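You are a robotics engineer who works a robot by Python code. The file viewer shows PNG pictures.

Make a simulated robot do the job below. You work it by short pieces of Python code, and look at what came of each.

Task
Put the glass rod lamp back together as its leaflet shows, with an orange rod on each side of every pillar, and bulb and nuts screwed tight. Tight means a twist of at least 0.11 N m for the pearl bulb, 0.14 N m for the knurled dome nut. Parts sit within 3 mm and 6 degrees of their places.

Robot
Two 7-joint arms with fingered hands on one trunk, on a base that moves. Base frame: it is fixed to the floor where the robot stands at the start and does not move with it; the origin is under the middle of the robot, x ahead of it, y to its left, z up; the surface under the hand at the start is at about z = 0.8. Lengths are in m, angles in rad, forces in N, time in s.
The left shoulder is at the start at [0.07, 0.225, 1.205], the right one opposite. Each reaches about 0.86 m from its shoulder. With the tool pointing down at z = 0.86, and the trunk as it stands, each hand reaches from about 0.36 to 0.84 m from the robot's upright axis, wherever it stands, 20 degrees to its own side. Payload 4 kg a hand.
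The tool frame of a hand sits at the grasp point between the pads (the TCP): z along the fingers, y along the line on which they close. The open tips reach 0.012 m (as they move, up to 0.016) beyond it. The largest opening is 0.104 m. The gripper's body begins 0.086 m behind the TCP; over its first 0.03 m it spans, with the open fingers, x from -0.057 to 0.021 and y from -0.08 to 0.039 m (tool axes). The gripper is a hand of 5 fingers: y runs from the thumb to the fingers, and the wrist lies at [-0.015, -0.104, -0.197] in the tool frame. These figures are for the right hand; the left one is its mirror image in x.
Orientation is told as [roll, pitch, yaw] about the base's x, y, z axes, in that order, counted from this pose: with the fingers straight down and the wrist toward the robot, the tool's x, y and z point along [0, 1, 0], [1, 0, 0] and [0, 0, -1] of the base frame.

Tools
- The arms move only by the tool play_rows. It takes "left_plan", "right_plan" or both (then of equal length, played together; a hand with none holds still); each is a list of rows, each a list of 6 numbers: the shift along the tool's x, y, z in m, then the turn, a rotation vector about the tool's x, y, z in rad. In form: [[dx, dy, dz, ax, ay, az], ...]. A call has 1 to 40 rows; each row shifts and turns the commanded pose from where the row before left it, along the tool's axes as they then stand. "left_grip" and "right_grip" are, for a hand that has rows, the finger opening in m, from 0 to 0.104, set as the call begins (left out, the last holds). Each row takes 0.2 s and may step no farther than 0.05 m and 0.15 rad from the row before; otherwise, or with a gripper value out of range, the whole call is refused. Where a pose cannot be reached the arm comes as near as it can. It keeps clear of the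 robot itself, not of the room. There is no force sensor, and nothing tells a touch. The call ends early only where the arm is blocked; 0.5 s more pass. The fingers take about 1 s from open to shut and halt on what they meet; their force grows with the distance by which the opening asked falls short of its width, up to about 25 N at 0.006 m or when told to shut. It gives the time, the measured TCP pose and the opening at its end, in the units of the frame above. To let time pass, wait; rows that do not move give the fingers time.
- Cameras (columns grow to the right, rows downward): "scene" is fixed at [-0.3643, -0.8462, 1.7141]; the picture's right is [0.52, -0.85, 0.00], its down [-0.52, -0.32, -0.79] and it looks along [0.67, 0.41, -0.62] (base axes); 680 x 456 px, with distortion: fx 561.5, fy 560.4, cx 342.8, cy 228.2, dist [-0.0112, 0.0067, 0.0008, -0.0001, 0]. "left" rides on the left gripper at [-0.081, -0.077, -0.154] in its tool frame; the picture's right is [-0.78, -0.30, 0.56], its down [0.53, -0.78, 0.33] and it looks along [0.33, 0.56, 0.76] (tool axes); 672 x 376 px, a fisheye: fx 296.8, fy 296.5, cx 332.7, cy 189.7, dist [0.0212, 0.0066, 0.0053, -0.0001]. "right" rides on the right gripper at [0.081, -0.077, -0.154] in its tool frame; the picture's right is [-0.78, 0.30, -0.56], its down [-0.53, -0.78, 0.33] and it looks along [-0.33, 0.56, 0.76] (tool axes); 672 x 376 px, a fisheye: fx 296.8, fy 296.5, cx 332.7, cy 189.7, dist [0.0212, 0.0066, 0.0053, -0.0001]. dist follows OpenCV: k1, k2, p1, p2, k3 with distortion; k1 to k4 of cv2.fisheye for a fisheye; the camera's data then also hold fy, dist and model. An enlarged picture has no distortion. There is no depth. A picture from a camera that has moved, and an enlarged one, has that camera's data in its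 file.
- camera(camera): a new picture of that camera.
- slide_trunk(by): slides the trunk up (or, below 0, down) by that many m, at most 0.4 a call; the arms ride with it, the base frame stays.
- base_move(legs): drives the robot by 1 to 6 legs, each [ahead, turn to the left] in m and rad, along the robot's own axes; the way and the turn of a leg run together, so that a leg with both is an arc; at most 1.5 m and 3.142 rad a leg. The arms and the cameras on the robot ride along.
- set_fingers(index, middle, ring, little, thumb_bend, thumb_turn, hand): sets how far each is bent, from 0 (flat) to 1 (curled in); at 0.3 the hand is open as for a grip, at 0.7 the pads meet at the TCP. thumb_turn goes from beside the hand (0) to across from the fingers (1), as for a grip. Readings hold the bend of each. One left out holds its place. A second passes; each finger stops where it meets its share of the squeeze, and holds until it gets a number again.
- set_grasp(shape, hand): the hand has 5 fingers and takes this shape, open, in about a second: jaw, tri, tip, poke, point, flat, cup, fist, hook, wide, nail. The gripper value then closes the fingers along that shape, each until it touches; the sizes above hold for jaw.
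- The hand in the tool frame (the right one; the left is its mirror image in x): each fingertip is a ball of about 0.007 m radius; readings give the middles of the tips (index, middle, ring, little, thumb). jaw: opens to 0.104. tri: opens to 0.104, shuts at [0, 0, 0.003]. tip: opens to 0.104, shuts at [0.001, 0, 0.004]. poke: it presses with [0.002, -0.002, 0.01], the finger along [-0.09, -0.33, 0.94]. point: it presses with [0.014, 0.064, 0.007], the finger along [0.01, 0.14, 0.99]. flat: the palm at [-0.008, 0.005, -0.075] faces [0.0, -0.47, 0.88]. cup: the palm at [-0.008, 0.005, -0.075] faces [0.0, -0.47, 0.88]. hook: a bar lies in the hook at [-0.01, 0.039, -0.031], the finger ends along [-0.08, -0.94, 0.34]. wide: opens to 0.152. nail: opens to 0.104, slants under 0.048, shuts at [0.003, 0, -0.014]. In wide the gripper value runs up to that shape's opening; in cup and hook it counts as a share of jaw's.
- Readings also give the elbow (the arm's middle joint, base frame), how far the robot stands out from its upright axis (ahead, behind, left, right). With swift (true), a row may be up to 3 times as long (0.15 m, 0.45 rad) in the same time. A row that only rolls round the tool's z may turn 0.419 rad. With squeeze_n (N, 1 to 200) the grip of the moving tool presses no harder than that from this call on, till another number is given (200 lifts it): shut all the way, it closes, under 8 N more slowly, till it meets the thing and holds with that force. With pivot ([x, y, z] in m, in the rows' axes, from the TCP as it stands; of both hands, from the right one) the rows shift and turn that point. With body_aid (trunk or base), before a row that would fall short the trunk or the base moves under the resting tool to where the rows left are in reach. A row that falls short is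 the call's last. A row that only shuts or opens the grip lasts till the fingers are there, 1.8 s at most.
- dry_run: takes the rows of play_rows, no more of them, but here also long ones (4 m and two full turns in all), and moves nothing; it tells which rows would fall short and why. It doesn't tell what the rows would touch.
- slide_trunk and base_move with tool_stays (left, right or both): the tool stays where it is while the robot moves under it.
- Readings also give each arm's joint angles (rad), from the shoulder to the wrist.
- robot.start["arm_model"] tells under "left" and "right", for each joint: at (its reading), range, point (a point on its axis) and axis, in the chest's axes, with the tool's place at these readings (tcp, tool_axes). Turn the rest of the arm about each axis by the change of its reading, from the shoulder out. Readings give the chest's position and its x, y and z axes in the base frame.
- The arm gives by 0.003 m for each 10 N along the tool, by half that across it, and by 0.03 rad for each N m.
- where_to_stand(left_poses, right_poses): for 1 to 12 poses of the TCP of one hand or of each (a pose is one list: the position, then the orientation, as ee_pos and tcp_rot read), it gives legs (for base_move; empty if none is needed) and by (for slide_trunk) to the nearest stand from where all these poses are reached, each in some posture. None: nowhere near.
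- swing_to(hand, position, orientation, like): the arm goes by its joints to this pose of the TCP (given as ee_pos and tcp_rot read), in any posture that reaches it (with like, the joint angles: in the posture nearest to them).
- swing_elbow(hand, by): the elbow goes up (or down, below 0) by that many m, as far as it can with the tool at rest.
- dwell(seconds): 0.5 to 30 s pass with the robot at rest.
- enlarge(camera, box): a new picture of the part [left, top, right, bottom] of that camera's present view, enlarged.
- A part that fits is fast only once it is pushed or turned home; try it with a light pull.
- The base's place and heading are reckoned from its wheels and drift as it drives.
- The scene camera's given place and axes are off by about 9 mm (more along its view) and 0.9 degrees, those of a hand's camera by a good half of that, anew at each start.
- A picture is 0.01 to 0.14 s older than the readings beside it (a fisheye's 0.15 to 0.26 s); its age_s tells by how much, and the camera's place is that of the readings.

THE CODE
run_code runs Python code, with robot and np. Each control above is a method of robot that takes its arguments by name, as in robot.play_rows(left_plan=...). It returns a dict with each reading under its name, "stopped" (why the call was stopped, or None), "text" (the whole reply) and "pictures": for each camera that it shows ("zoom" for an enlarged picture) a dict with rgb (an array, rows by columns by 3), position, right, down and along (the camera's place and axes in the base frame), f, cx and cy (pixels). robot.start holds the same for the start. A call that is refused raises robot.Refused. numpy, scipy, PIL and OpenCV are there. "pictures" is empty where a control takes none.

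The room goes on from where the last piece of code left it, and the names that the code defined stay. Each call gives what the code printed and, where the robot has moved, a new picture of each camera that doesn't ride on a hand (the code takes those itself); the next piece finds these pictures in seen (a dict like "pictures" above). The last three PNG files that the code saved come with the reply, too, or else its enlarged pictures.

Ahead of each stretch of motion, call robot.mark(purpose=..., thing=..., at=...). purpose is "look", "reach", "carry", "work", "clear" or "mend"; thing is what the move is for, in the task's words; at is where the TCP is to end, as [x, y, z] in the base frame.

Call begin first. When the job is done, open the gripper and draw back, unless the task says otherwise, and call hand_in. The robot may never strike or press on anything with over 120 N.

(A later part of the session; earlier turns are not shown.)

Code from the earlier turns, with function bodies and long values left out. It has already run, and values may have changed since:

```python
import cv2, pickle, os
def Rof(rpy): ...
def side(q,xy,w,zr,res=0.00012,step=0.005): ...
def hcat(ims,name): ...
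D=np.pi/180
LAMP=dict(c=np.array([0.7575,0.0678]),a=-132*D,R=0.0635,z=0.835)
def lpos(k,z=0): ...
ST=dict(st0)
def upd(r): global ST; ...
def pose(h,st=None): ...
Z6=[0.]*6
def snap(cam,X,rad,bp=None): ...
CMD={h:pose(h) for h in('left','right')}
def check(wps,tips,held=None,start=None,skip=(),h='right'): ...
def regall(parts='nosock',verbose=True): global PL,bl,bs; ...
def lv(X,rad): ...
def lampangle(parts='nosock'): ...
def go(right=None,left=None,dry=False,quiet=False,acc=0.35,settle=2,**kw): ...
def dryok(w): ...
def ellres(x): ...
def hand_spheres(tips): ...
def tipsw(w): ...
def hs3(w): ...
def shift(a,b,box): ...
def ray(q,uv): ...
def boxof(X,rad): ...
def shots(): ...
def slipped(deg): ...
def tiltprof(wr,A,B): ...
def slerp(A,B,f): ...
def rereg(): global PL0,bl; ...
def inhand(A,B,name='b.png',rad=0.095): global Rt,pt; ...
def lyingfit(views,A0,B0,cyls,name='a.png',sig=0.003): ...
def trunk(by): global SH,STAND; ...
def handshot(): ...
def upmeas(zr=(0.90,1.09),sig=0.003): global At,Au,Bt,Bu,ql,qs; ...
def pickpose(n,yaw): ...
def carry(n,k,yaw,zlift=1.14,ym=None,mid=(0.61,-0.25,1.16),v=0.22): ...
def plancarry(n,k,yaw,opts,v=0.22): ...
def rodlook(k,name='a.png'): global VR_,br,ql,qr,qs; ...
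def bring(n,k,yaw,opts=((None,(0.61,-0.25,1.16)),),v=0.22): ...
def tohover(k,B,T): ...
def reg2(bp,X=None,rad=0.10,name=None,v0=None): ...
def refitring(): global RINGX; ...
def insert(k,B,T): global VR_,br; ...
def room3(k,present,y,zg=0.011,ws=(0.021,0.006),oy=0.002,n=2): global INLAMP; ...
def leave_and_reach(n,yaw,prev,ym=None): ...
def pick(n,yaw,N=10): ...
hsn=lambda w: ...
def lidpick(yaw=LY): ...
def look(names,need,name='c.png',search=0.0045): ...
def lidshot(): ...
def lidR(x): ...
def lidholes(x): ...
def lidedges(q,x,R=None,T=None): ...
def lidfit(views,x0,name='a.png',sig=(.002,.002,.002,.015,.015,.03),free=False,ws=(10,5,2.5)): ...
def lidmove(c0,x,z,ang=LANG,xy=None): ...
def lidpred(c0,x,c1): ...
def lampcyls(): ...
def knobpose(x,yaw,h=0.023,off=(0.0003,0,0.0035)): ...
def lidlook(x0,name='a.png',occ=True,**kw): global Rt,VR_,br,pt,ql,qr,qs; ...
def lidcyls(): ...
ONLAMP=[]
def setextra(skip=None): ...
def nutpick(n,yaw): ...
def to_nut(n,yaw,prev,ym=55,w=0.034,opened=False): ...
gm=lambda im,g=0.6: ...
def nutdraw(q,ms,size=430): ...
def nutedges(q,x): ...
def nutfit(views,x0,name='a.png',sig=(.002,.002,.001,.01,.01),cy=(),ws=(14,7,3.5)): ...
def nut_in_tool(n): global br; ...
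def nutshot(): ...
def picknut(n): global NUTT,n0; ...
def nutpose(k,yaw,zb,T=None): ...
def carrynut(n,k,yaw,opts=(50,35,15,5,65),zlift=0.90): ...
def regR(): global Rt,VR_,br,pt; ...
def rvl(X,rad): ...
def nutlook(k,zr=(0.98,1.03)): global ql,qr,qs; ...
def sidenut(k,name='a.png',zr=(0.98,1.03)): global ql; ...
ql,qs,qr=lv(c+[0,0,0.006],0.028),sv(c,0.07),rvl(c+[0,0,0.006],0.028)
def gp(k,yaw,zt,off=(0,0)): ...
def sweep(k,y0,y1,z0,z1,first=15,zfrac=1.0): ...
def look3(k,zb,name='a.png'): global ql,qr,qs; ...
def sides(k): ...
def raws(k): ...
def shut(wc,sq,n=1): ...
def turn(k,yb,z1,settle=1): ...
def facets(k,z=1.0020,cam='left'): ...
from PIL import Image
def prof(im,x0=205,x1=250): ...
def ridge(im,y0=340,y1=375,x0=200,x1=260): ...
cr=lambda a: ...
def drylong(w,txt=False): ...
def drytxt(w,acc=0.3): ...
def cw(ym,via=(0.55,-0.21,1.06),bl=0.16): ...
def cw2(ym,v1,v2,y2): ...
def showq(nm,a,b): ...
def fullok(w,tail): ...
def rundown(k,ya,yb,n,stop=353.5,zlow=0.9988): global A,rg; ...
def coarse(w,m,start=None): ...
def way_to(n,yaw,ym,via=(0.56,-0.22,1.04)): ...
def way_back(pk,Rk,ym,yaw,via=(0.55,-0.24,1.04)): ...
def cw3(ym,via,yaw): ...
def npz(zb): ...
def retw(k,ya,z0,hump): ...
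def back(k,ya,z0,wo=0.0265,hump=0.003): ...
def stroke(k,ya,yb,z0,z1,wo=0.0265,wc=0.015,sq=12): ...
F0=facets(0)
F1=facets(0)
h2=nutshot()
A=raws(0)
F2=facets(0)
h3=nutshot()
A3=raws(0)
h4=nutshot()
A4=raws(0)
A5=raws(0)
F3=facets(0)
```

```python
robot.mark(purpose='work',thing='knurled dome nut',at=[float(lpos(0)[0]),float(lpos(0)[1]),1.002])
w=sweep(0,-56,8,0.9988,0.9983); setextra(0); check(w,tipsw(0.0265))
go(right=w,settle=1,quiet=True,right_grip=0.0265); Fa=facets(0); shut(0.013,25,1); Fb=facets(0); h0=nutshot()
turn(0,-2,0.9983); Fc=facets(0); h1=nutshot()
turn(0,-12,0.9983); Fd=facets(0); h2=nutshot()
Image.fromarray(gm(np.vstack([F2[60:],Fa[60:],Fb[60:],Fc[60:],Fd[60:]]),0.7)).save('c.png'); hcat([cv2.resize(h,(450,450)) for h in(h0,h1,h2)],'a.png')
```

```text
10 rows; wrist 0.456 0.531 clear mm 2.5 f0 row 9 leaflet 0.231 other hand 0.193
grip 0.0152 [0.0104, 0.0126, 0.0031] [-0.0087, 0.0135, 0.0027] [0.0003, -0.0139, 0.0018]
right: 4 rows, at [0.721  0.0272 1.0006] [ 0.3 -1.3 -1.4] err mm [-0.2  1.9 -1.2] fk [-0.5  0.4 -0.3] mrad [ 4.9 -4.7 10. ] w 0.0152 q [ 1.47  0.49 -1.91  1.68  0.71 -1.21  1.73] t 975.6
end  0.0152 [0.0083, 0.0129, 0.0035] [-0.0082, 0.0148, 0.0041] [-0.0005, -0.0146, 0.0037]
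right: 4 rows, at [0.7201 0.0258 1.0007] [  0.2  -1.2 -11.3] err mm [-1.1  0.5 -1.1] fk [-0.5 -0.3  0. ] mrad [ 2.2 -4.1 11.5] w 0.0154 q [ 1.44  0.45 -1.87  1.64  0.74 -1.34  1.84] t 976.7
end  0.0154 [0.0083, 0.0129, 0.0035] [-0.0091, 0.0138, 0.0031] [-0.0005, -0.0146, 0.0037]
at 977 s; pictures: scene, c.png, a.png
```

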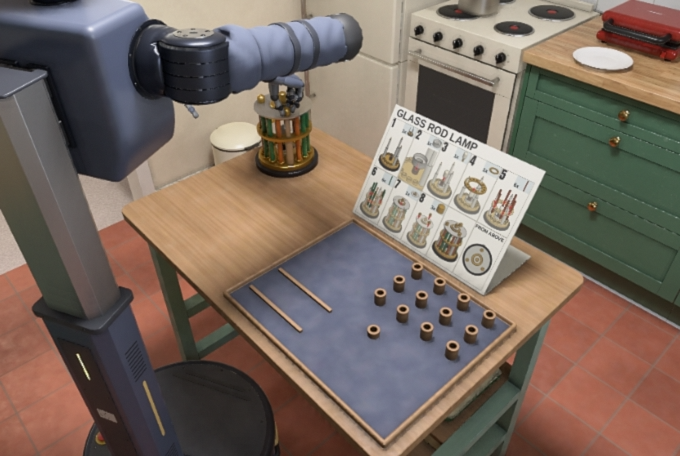

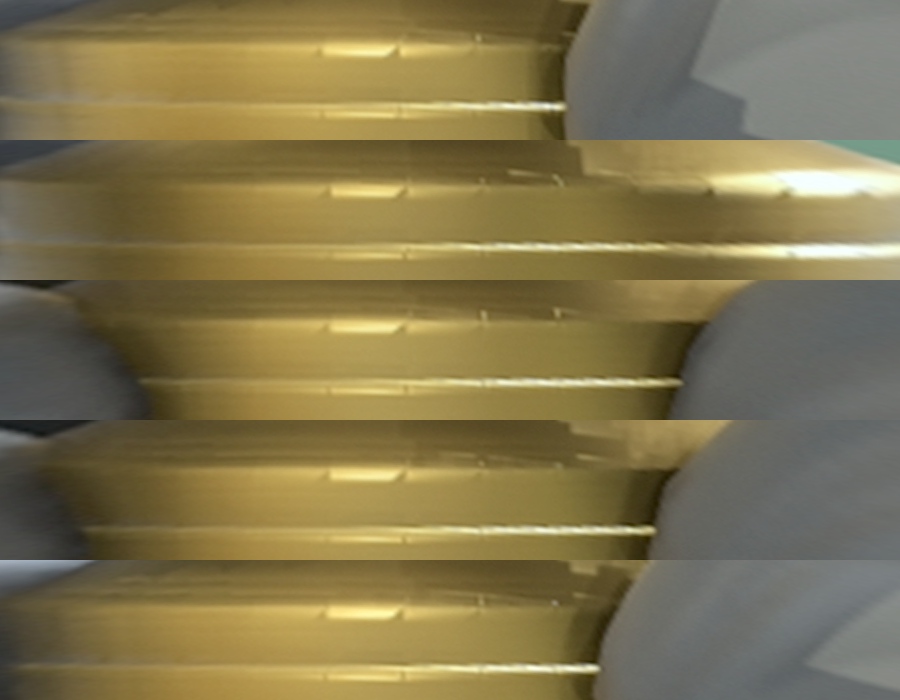

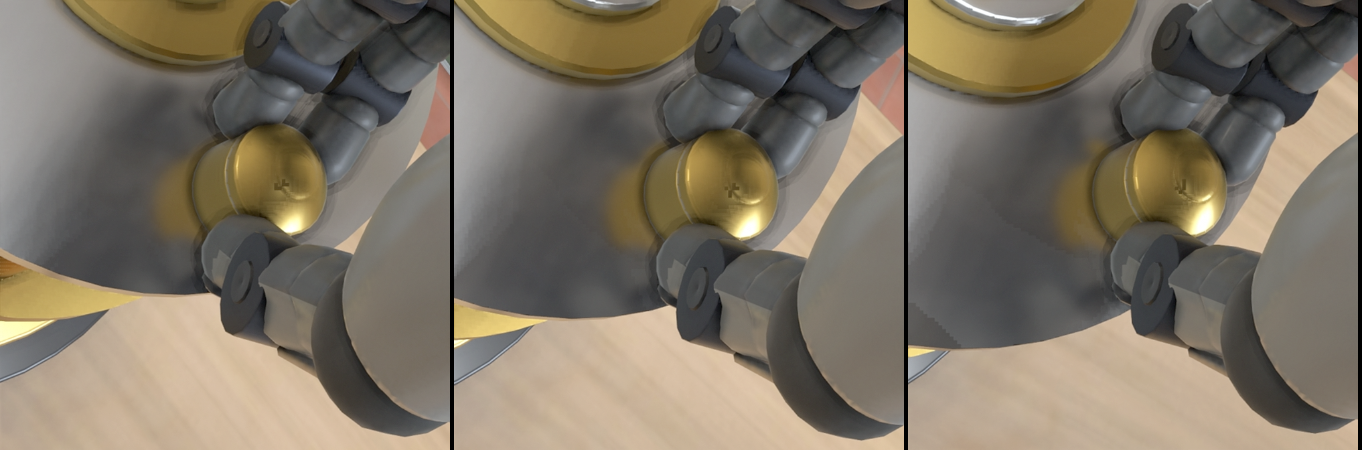

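```python
p,R=CMD['right']; setextra(0)
wa=[(np.r_[p[:2],1.055],R,0.12)]; wb=[(np.array([0.69,-0.02,1.085]),R,0.2,0.04),(np.array([0.55,-0.20,1.06]),Rof([0,0,0.]),0.22)]
check(wa,tipsw(0.031)); setextra(None); check(wb,tipsw(0.09),start=wa[-1][:2]); assert dryok(wa+wb)
robot.mark(purpose='clear',thing='knurled dome nut',at=[0.55,-0.20,1.06])
upd(robot.play_rows(right_plan=[Z6],right_grip=0.031))
go(right=wa,settle=0,quiet=True); go(right=wb,right_grip=0.09)
print(lampangle()); regall()
qs=snap('scene',np.r_[LAMP['c'],0.91],0.14); ql=snap('left',np.r_[LAMP['c'],0.91],0.14); qr=snap('right',np.r_[LAMP['c'],0.91],0.14)
hcat([cv2.resize(q['rgb'],None,fx=620/q['rgb'].shape[1],fy=620/q['rgb'].shape[1]) for q in (qs,ql,qr)],'a.png')
```

```text
4 rows; wrist 0.454 0.466 clear mm 8.6 f0 row 0 leaflet 0.235 other hand 0.229
10 rows; wrist 0.234 0.446 clear mm 46.3 f0 row 0 leaflet 0.151 other hand 0.25
Traceback (most recent call last):
  File "code294", line 3, in <module>
    check(wa,tipsw(0.031)); setextra(None); check(wb,tipsw(0.09),start=wa[-1][:2]); assert dryok(wa+wb)
                                                                                           ~~~~~^^^^^^^
AssertionError
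at 977 s; pictures: scene
```

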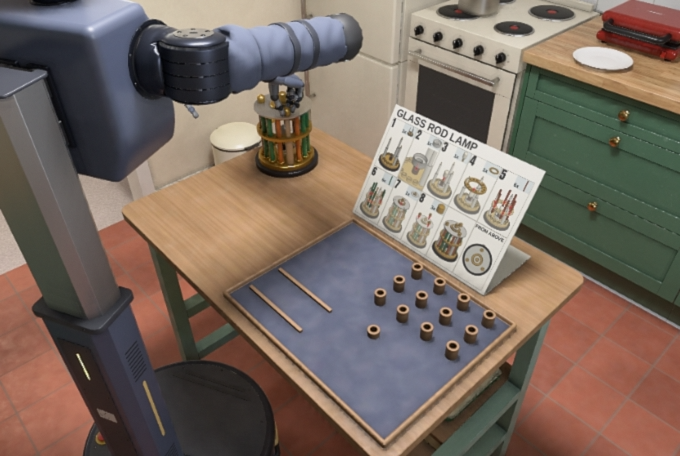

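```python
for end,yw in (((0.63,-0.10,1.08),0),((0.65,-0.10,1.08),10),((0.66,-0.08,1.09),20)):
    wb=[(np.array([0.70,0.0,1.08]),R,0.2,0.03),(np.array(end),Rof([0,0,yw*D]),0.22)]
    if dryok(wa+wb): break
else: raise RuntimeError('none')
print(end,yw); setextra(None); dw,cl=check(wb,tipsw(0.09),start=wa[-1][:2]); assert cl>0.01
robot.mark(purpose='clear',thing='knurled dome nut',at=list(end))
upd(robot.play_rows(right_plan=[Z6],right_grip=0.031))
go(right=wa,settle=0,quiet=True); go(right=wb,right_grip=0.09)
print(lampangle()); regall()
qs=snap('scene',np.r_[LAMP['c'],0.91],0.14); ql=snap('left',np.r_[LAMP['c'],0.91],0.14)
hcat([cv2.resize(q['rgb'],None,fx=800/q['rgb'].shape[1],fy=800/q['rgb'].shape[1]) for q in (qs,ql)],'a.png')
```

```text
(0.63, -0.1, 1.08) 0
7 rows; wrist 0.313 0.446 clear mm 46.0 f0 row 0 leaflet 0.171 other hand 0.249
right: 9 rows, at [ 0.6301 -0.0994  1.079 ] [-0.1 -0.5  0.4] err mm [ 0.1  0.6 -1. ] fk [-0.5 -0.1 -1.1] mrad [-1. -9.  7.] w 0.0916 q [ 1.6   0.99 -1.88  2.25  0.73 -1.34  1.64] t 981.4
(array([ 0.16,  0.22, -0.18]), np.float64(0.35))
left cam moved [ 0.1 -1.  -0.   0.  -0.   0.1]
at 981 s; pictures: scene, a.png
```

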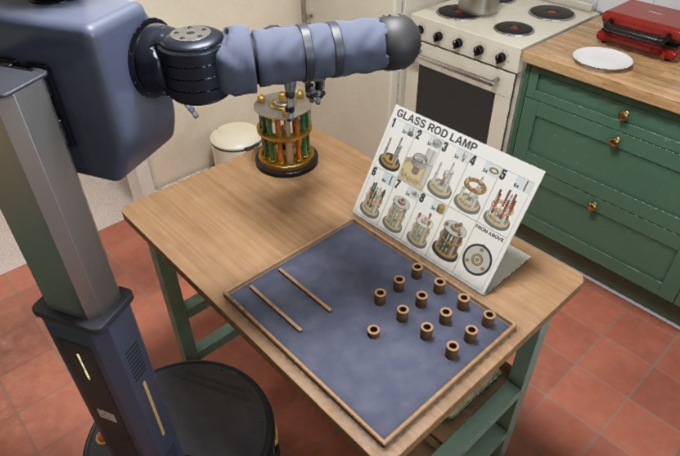

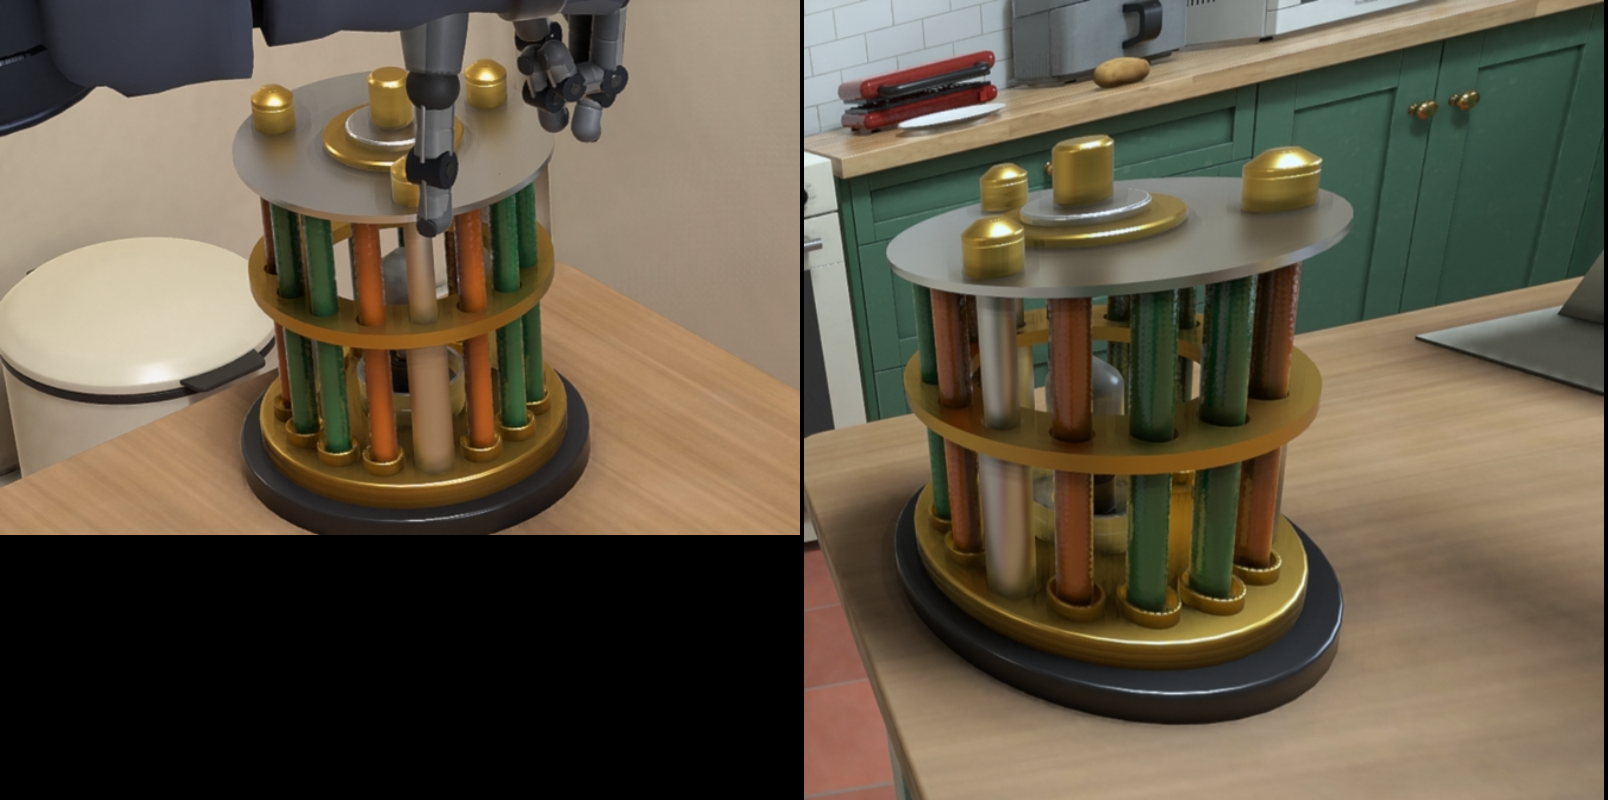

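```python
z=robot.enlarge(camera='scene',box=[350,100,550,295])['pictures']['zoom']['rgb']
Image.fromarray(cv2.resize(z,None,fx=2,fy=2,interpolation=cv2.INTER_CUBIC)).save('b.png')
r_=robot.camera(camera='right')['pictures']['right']['rgb']; Image.fromarray(cv2.resize(r_,None,fx=1.6,fy=1.6,interpolation=cv2.INTER_CUBIC)).save('c.png')
ims=[]
for k in (0,5,10):
    q=lv(lpos(k,0.998),0.028); ims.append(gm(side(q,lpos(k),0.02,(0.978,1.018),0.0001),0.7))
hcat(ims,'a.png')
for h in ('left','right'): print(h,pose(h)[0],round(np.linalg.norm(pose(h)[0][:2]-LAMP['c']),3),ST[h+'_gripper_width'])
```

```text
left [0.6873 0.2901 0.9823] 0.231 0.1037
right [ 0.6301 -0.0994  1.079 ] 0.218 0.0916
at 981 s; pictures: b.png, c.png, a.png
```

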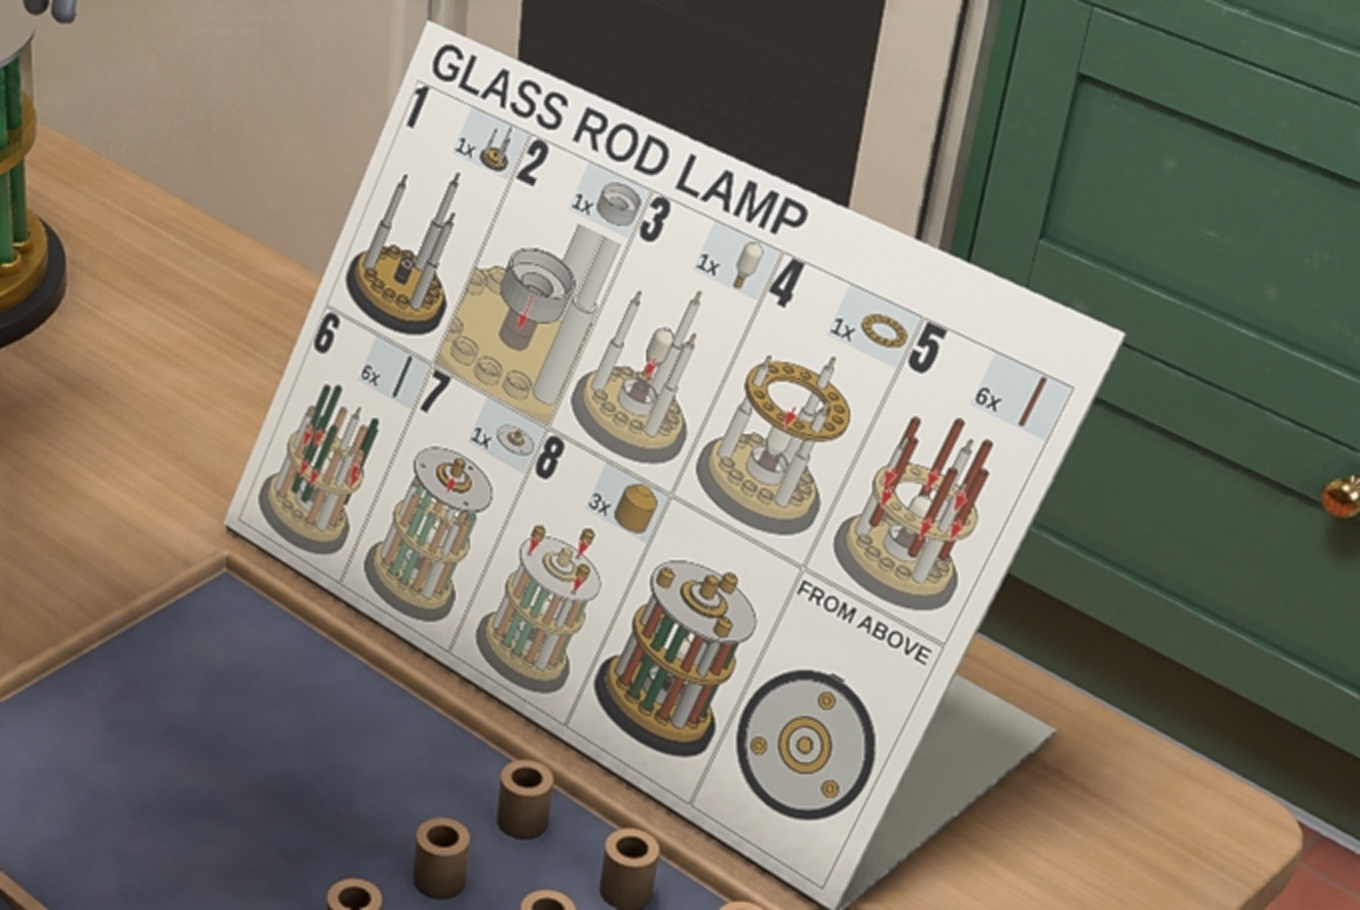

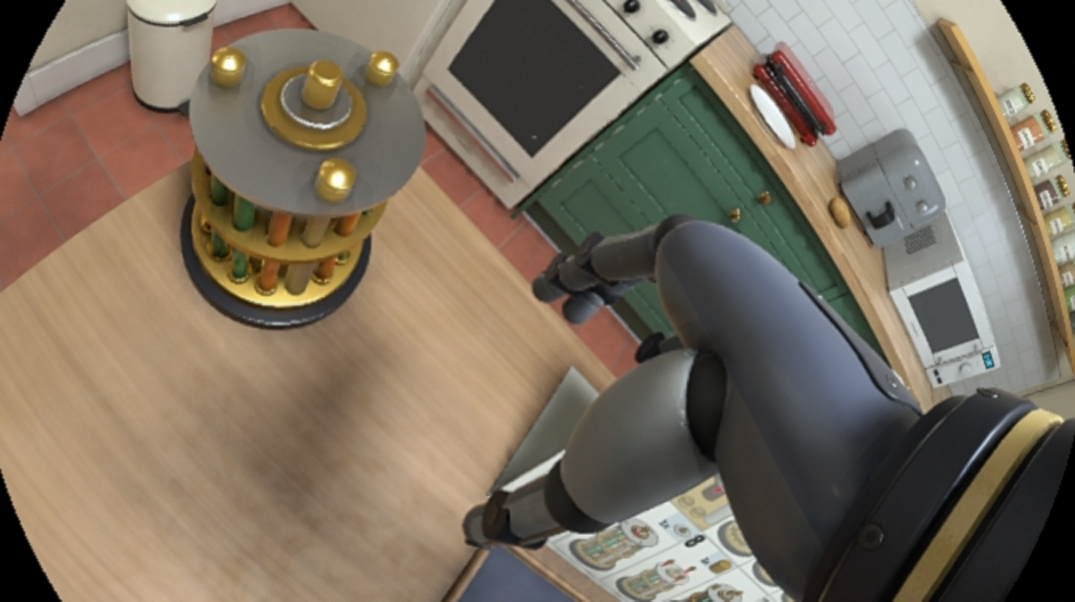

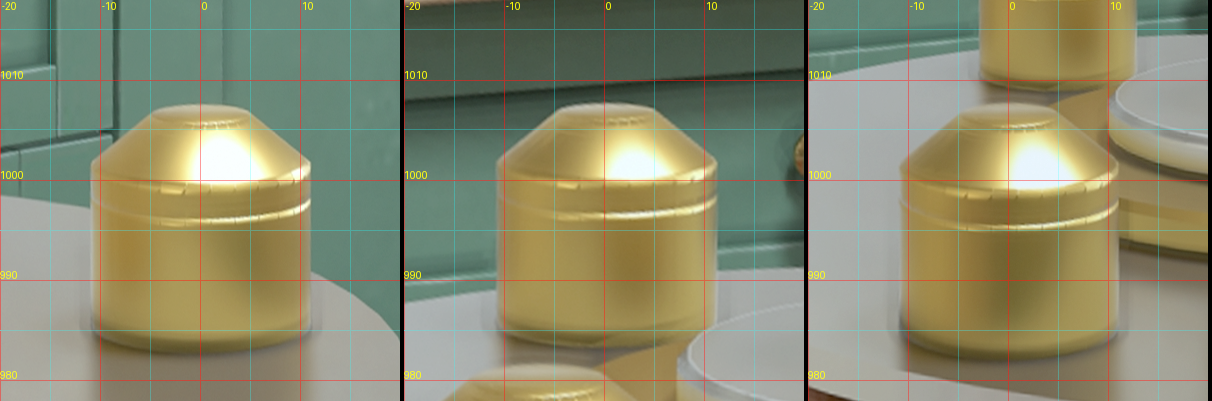

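Request:
hand_in()

```text
Handed in.
```

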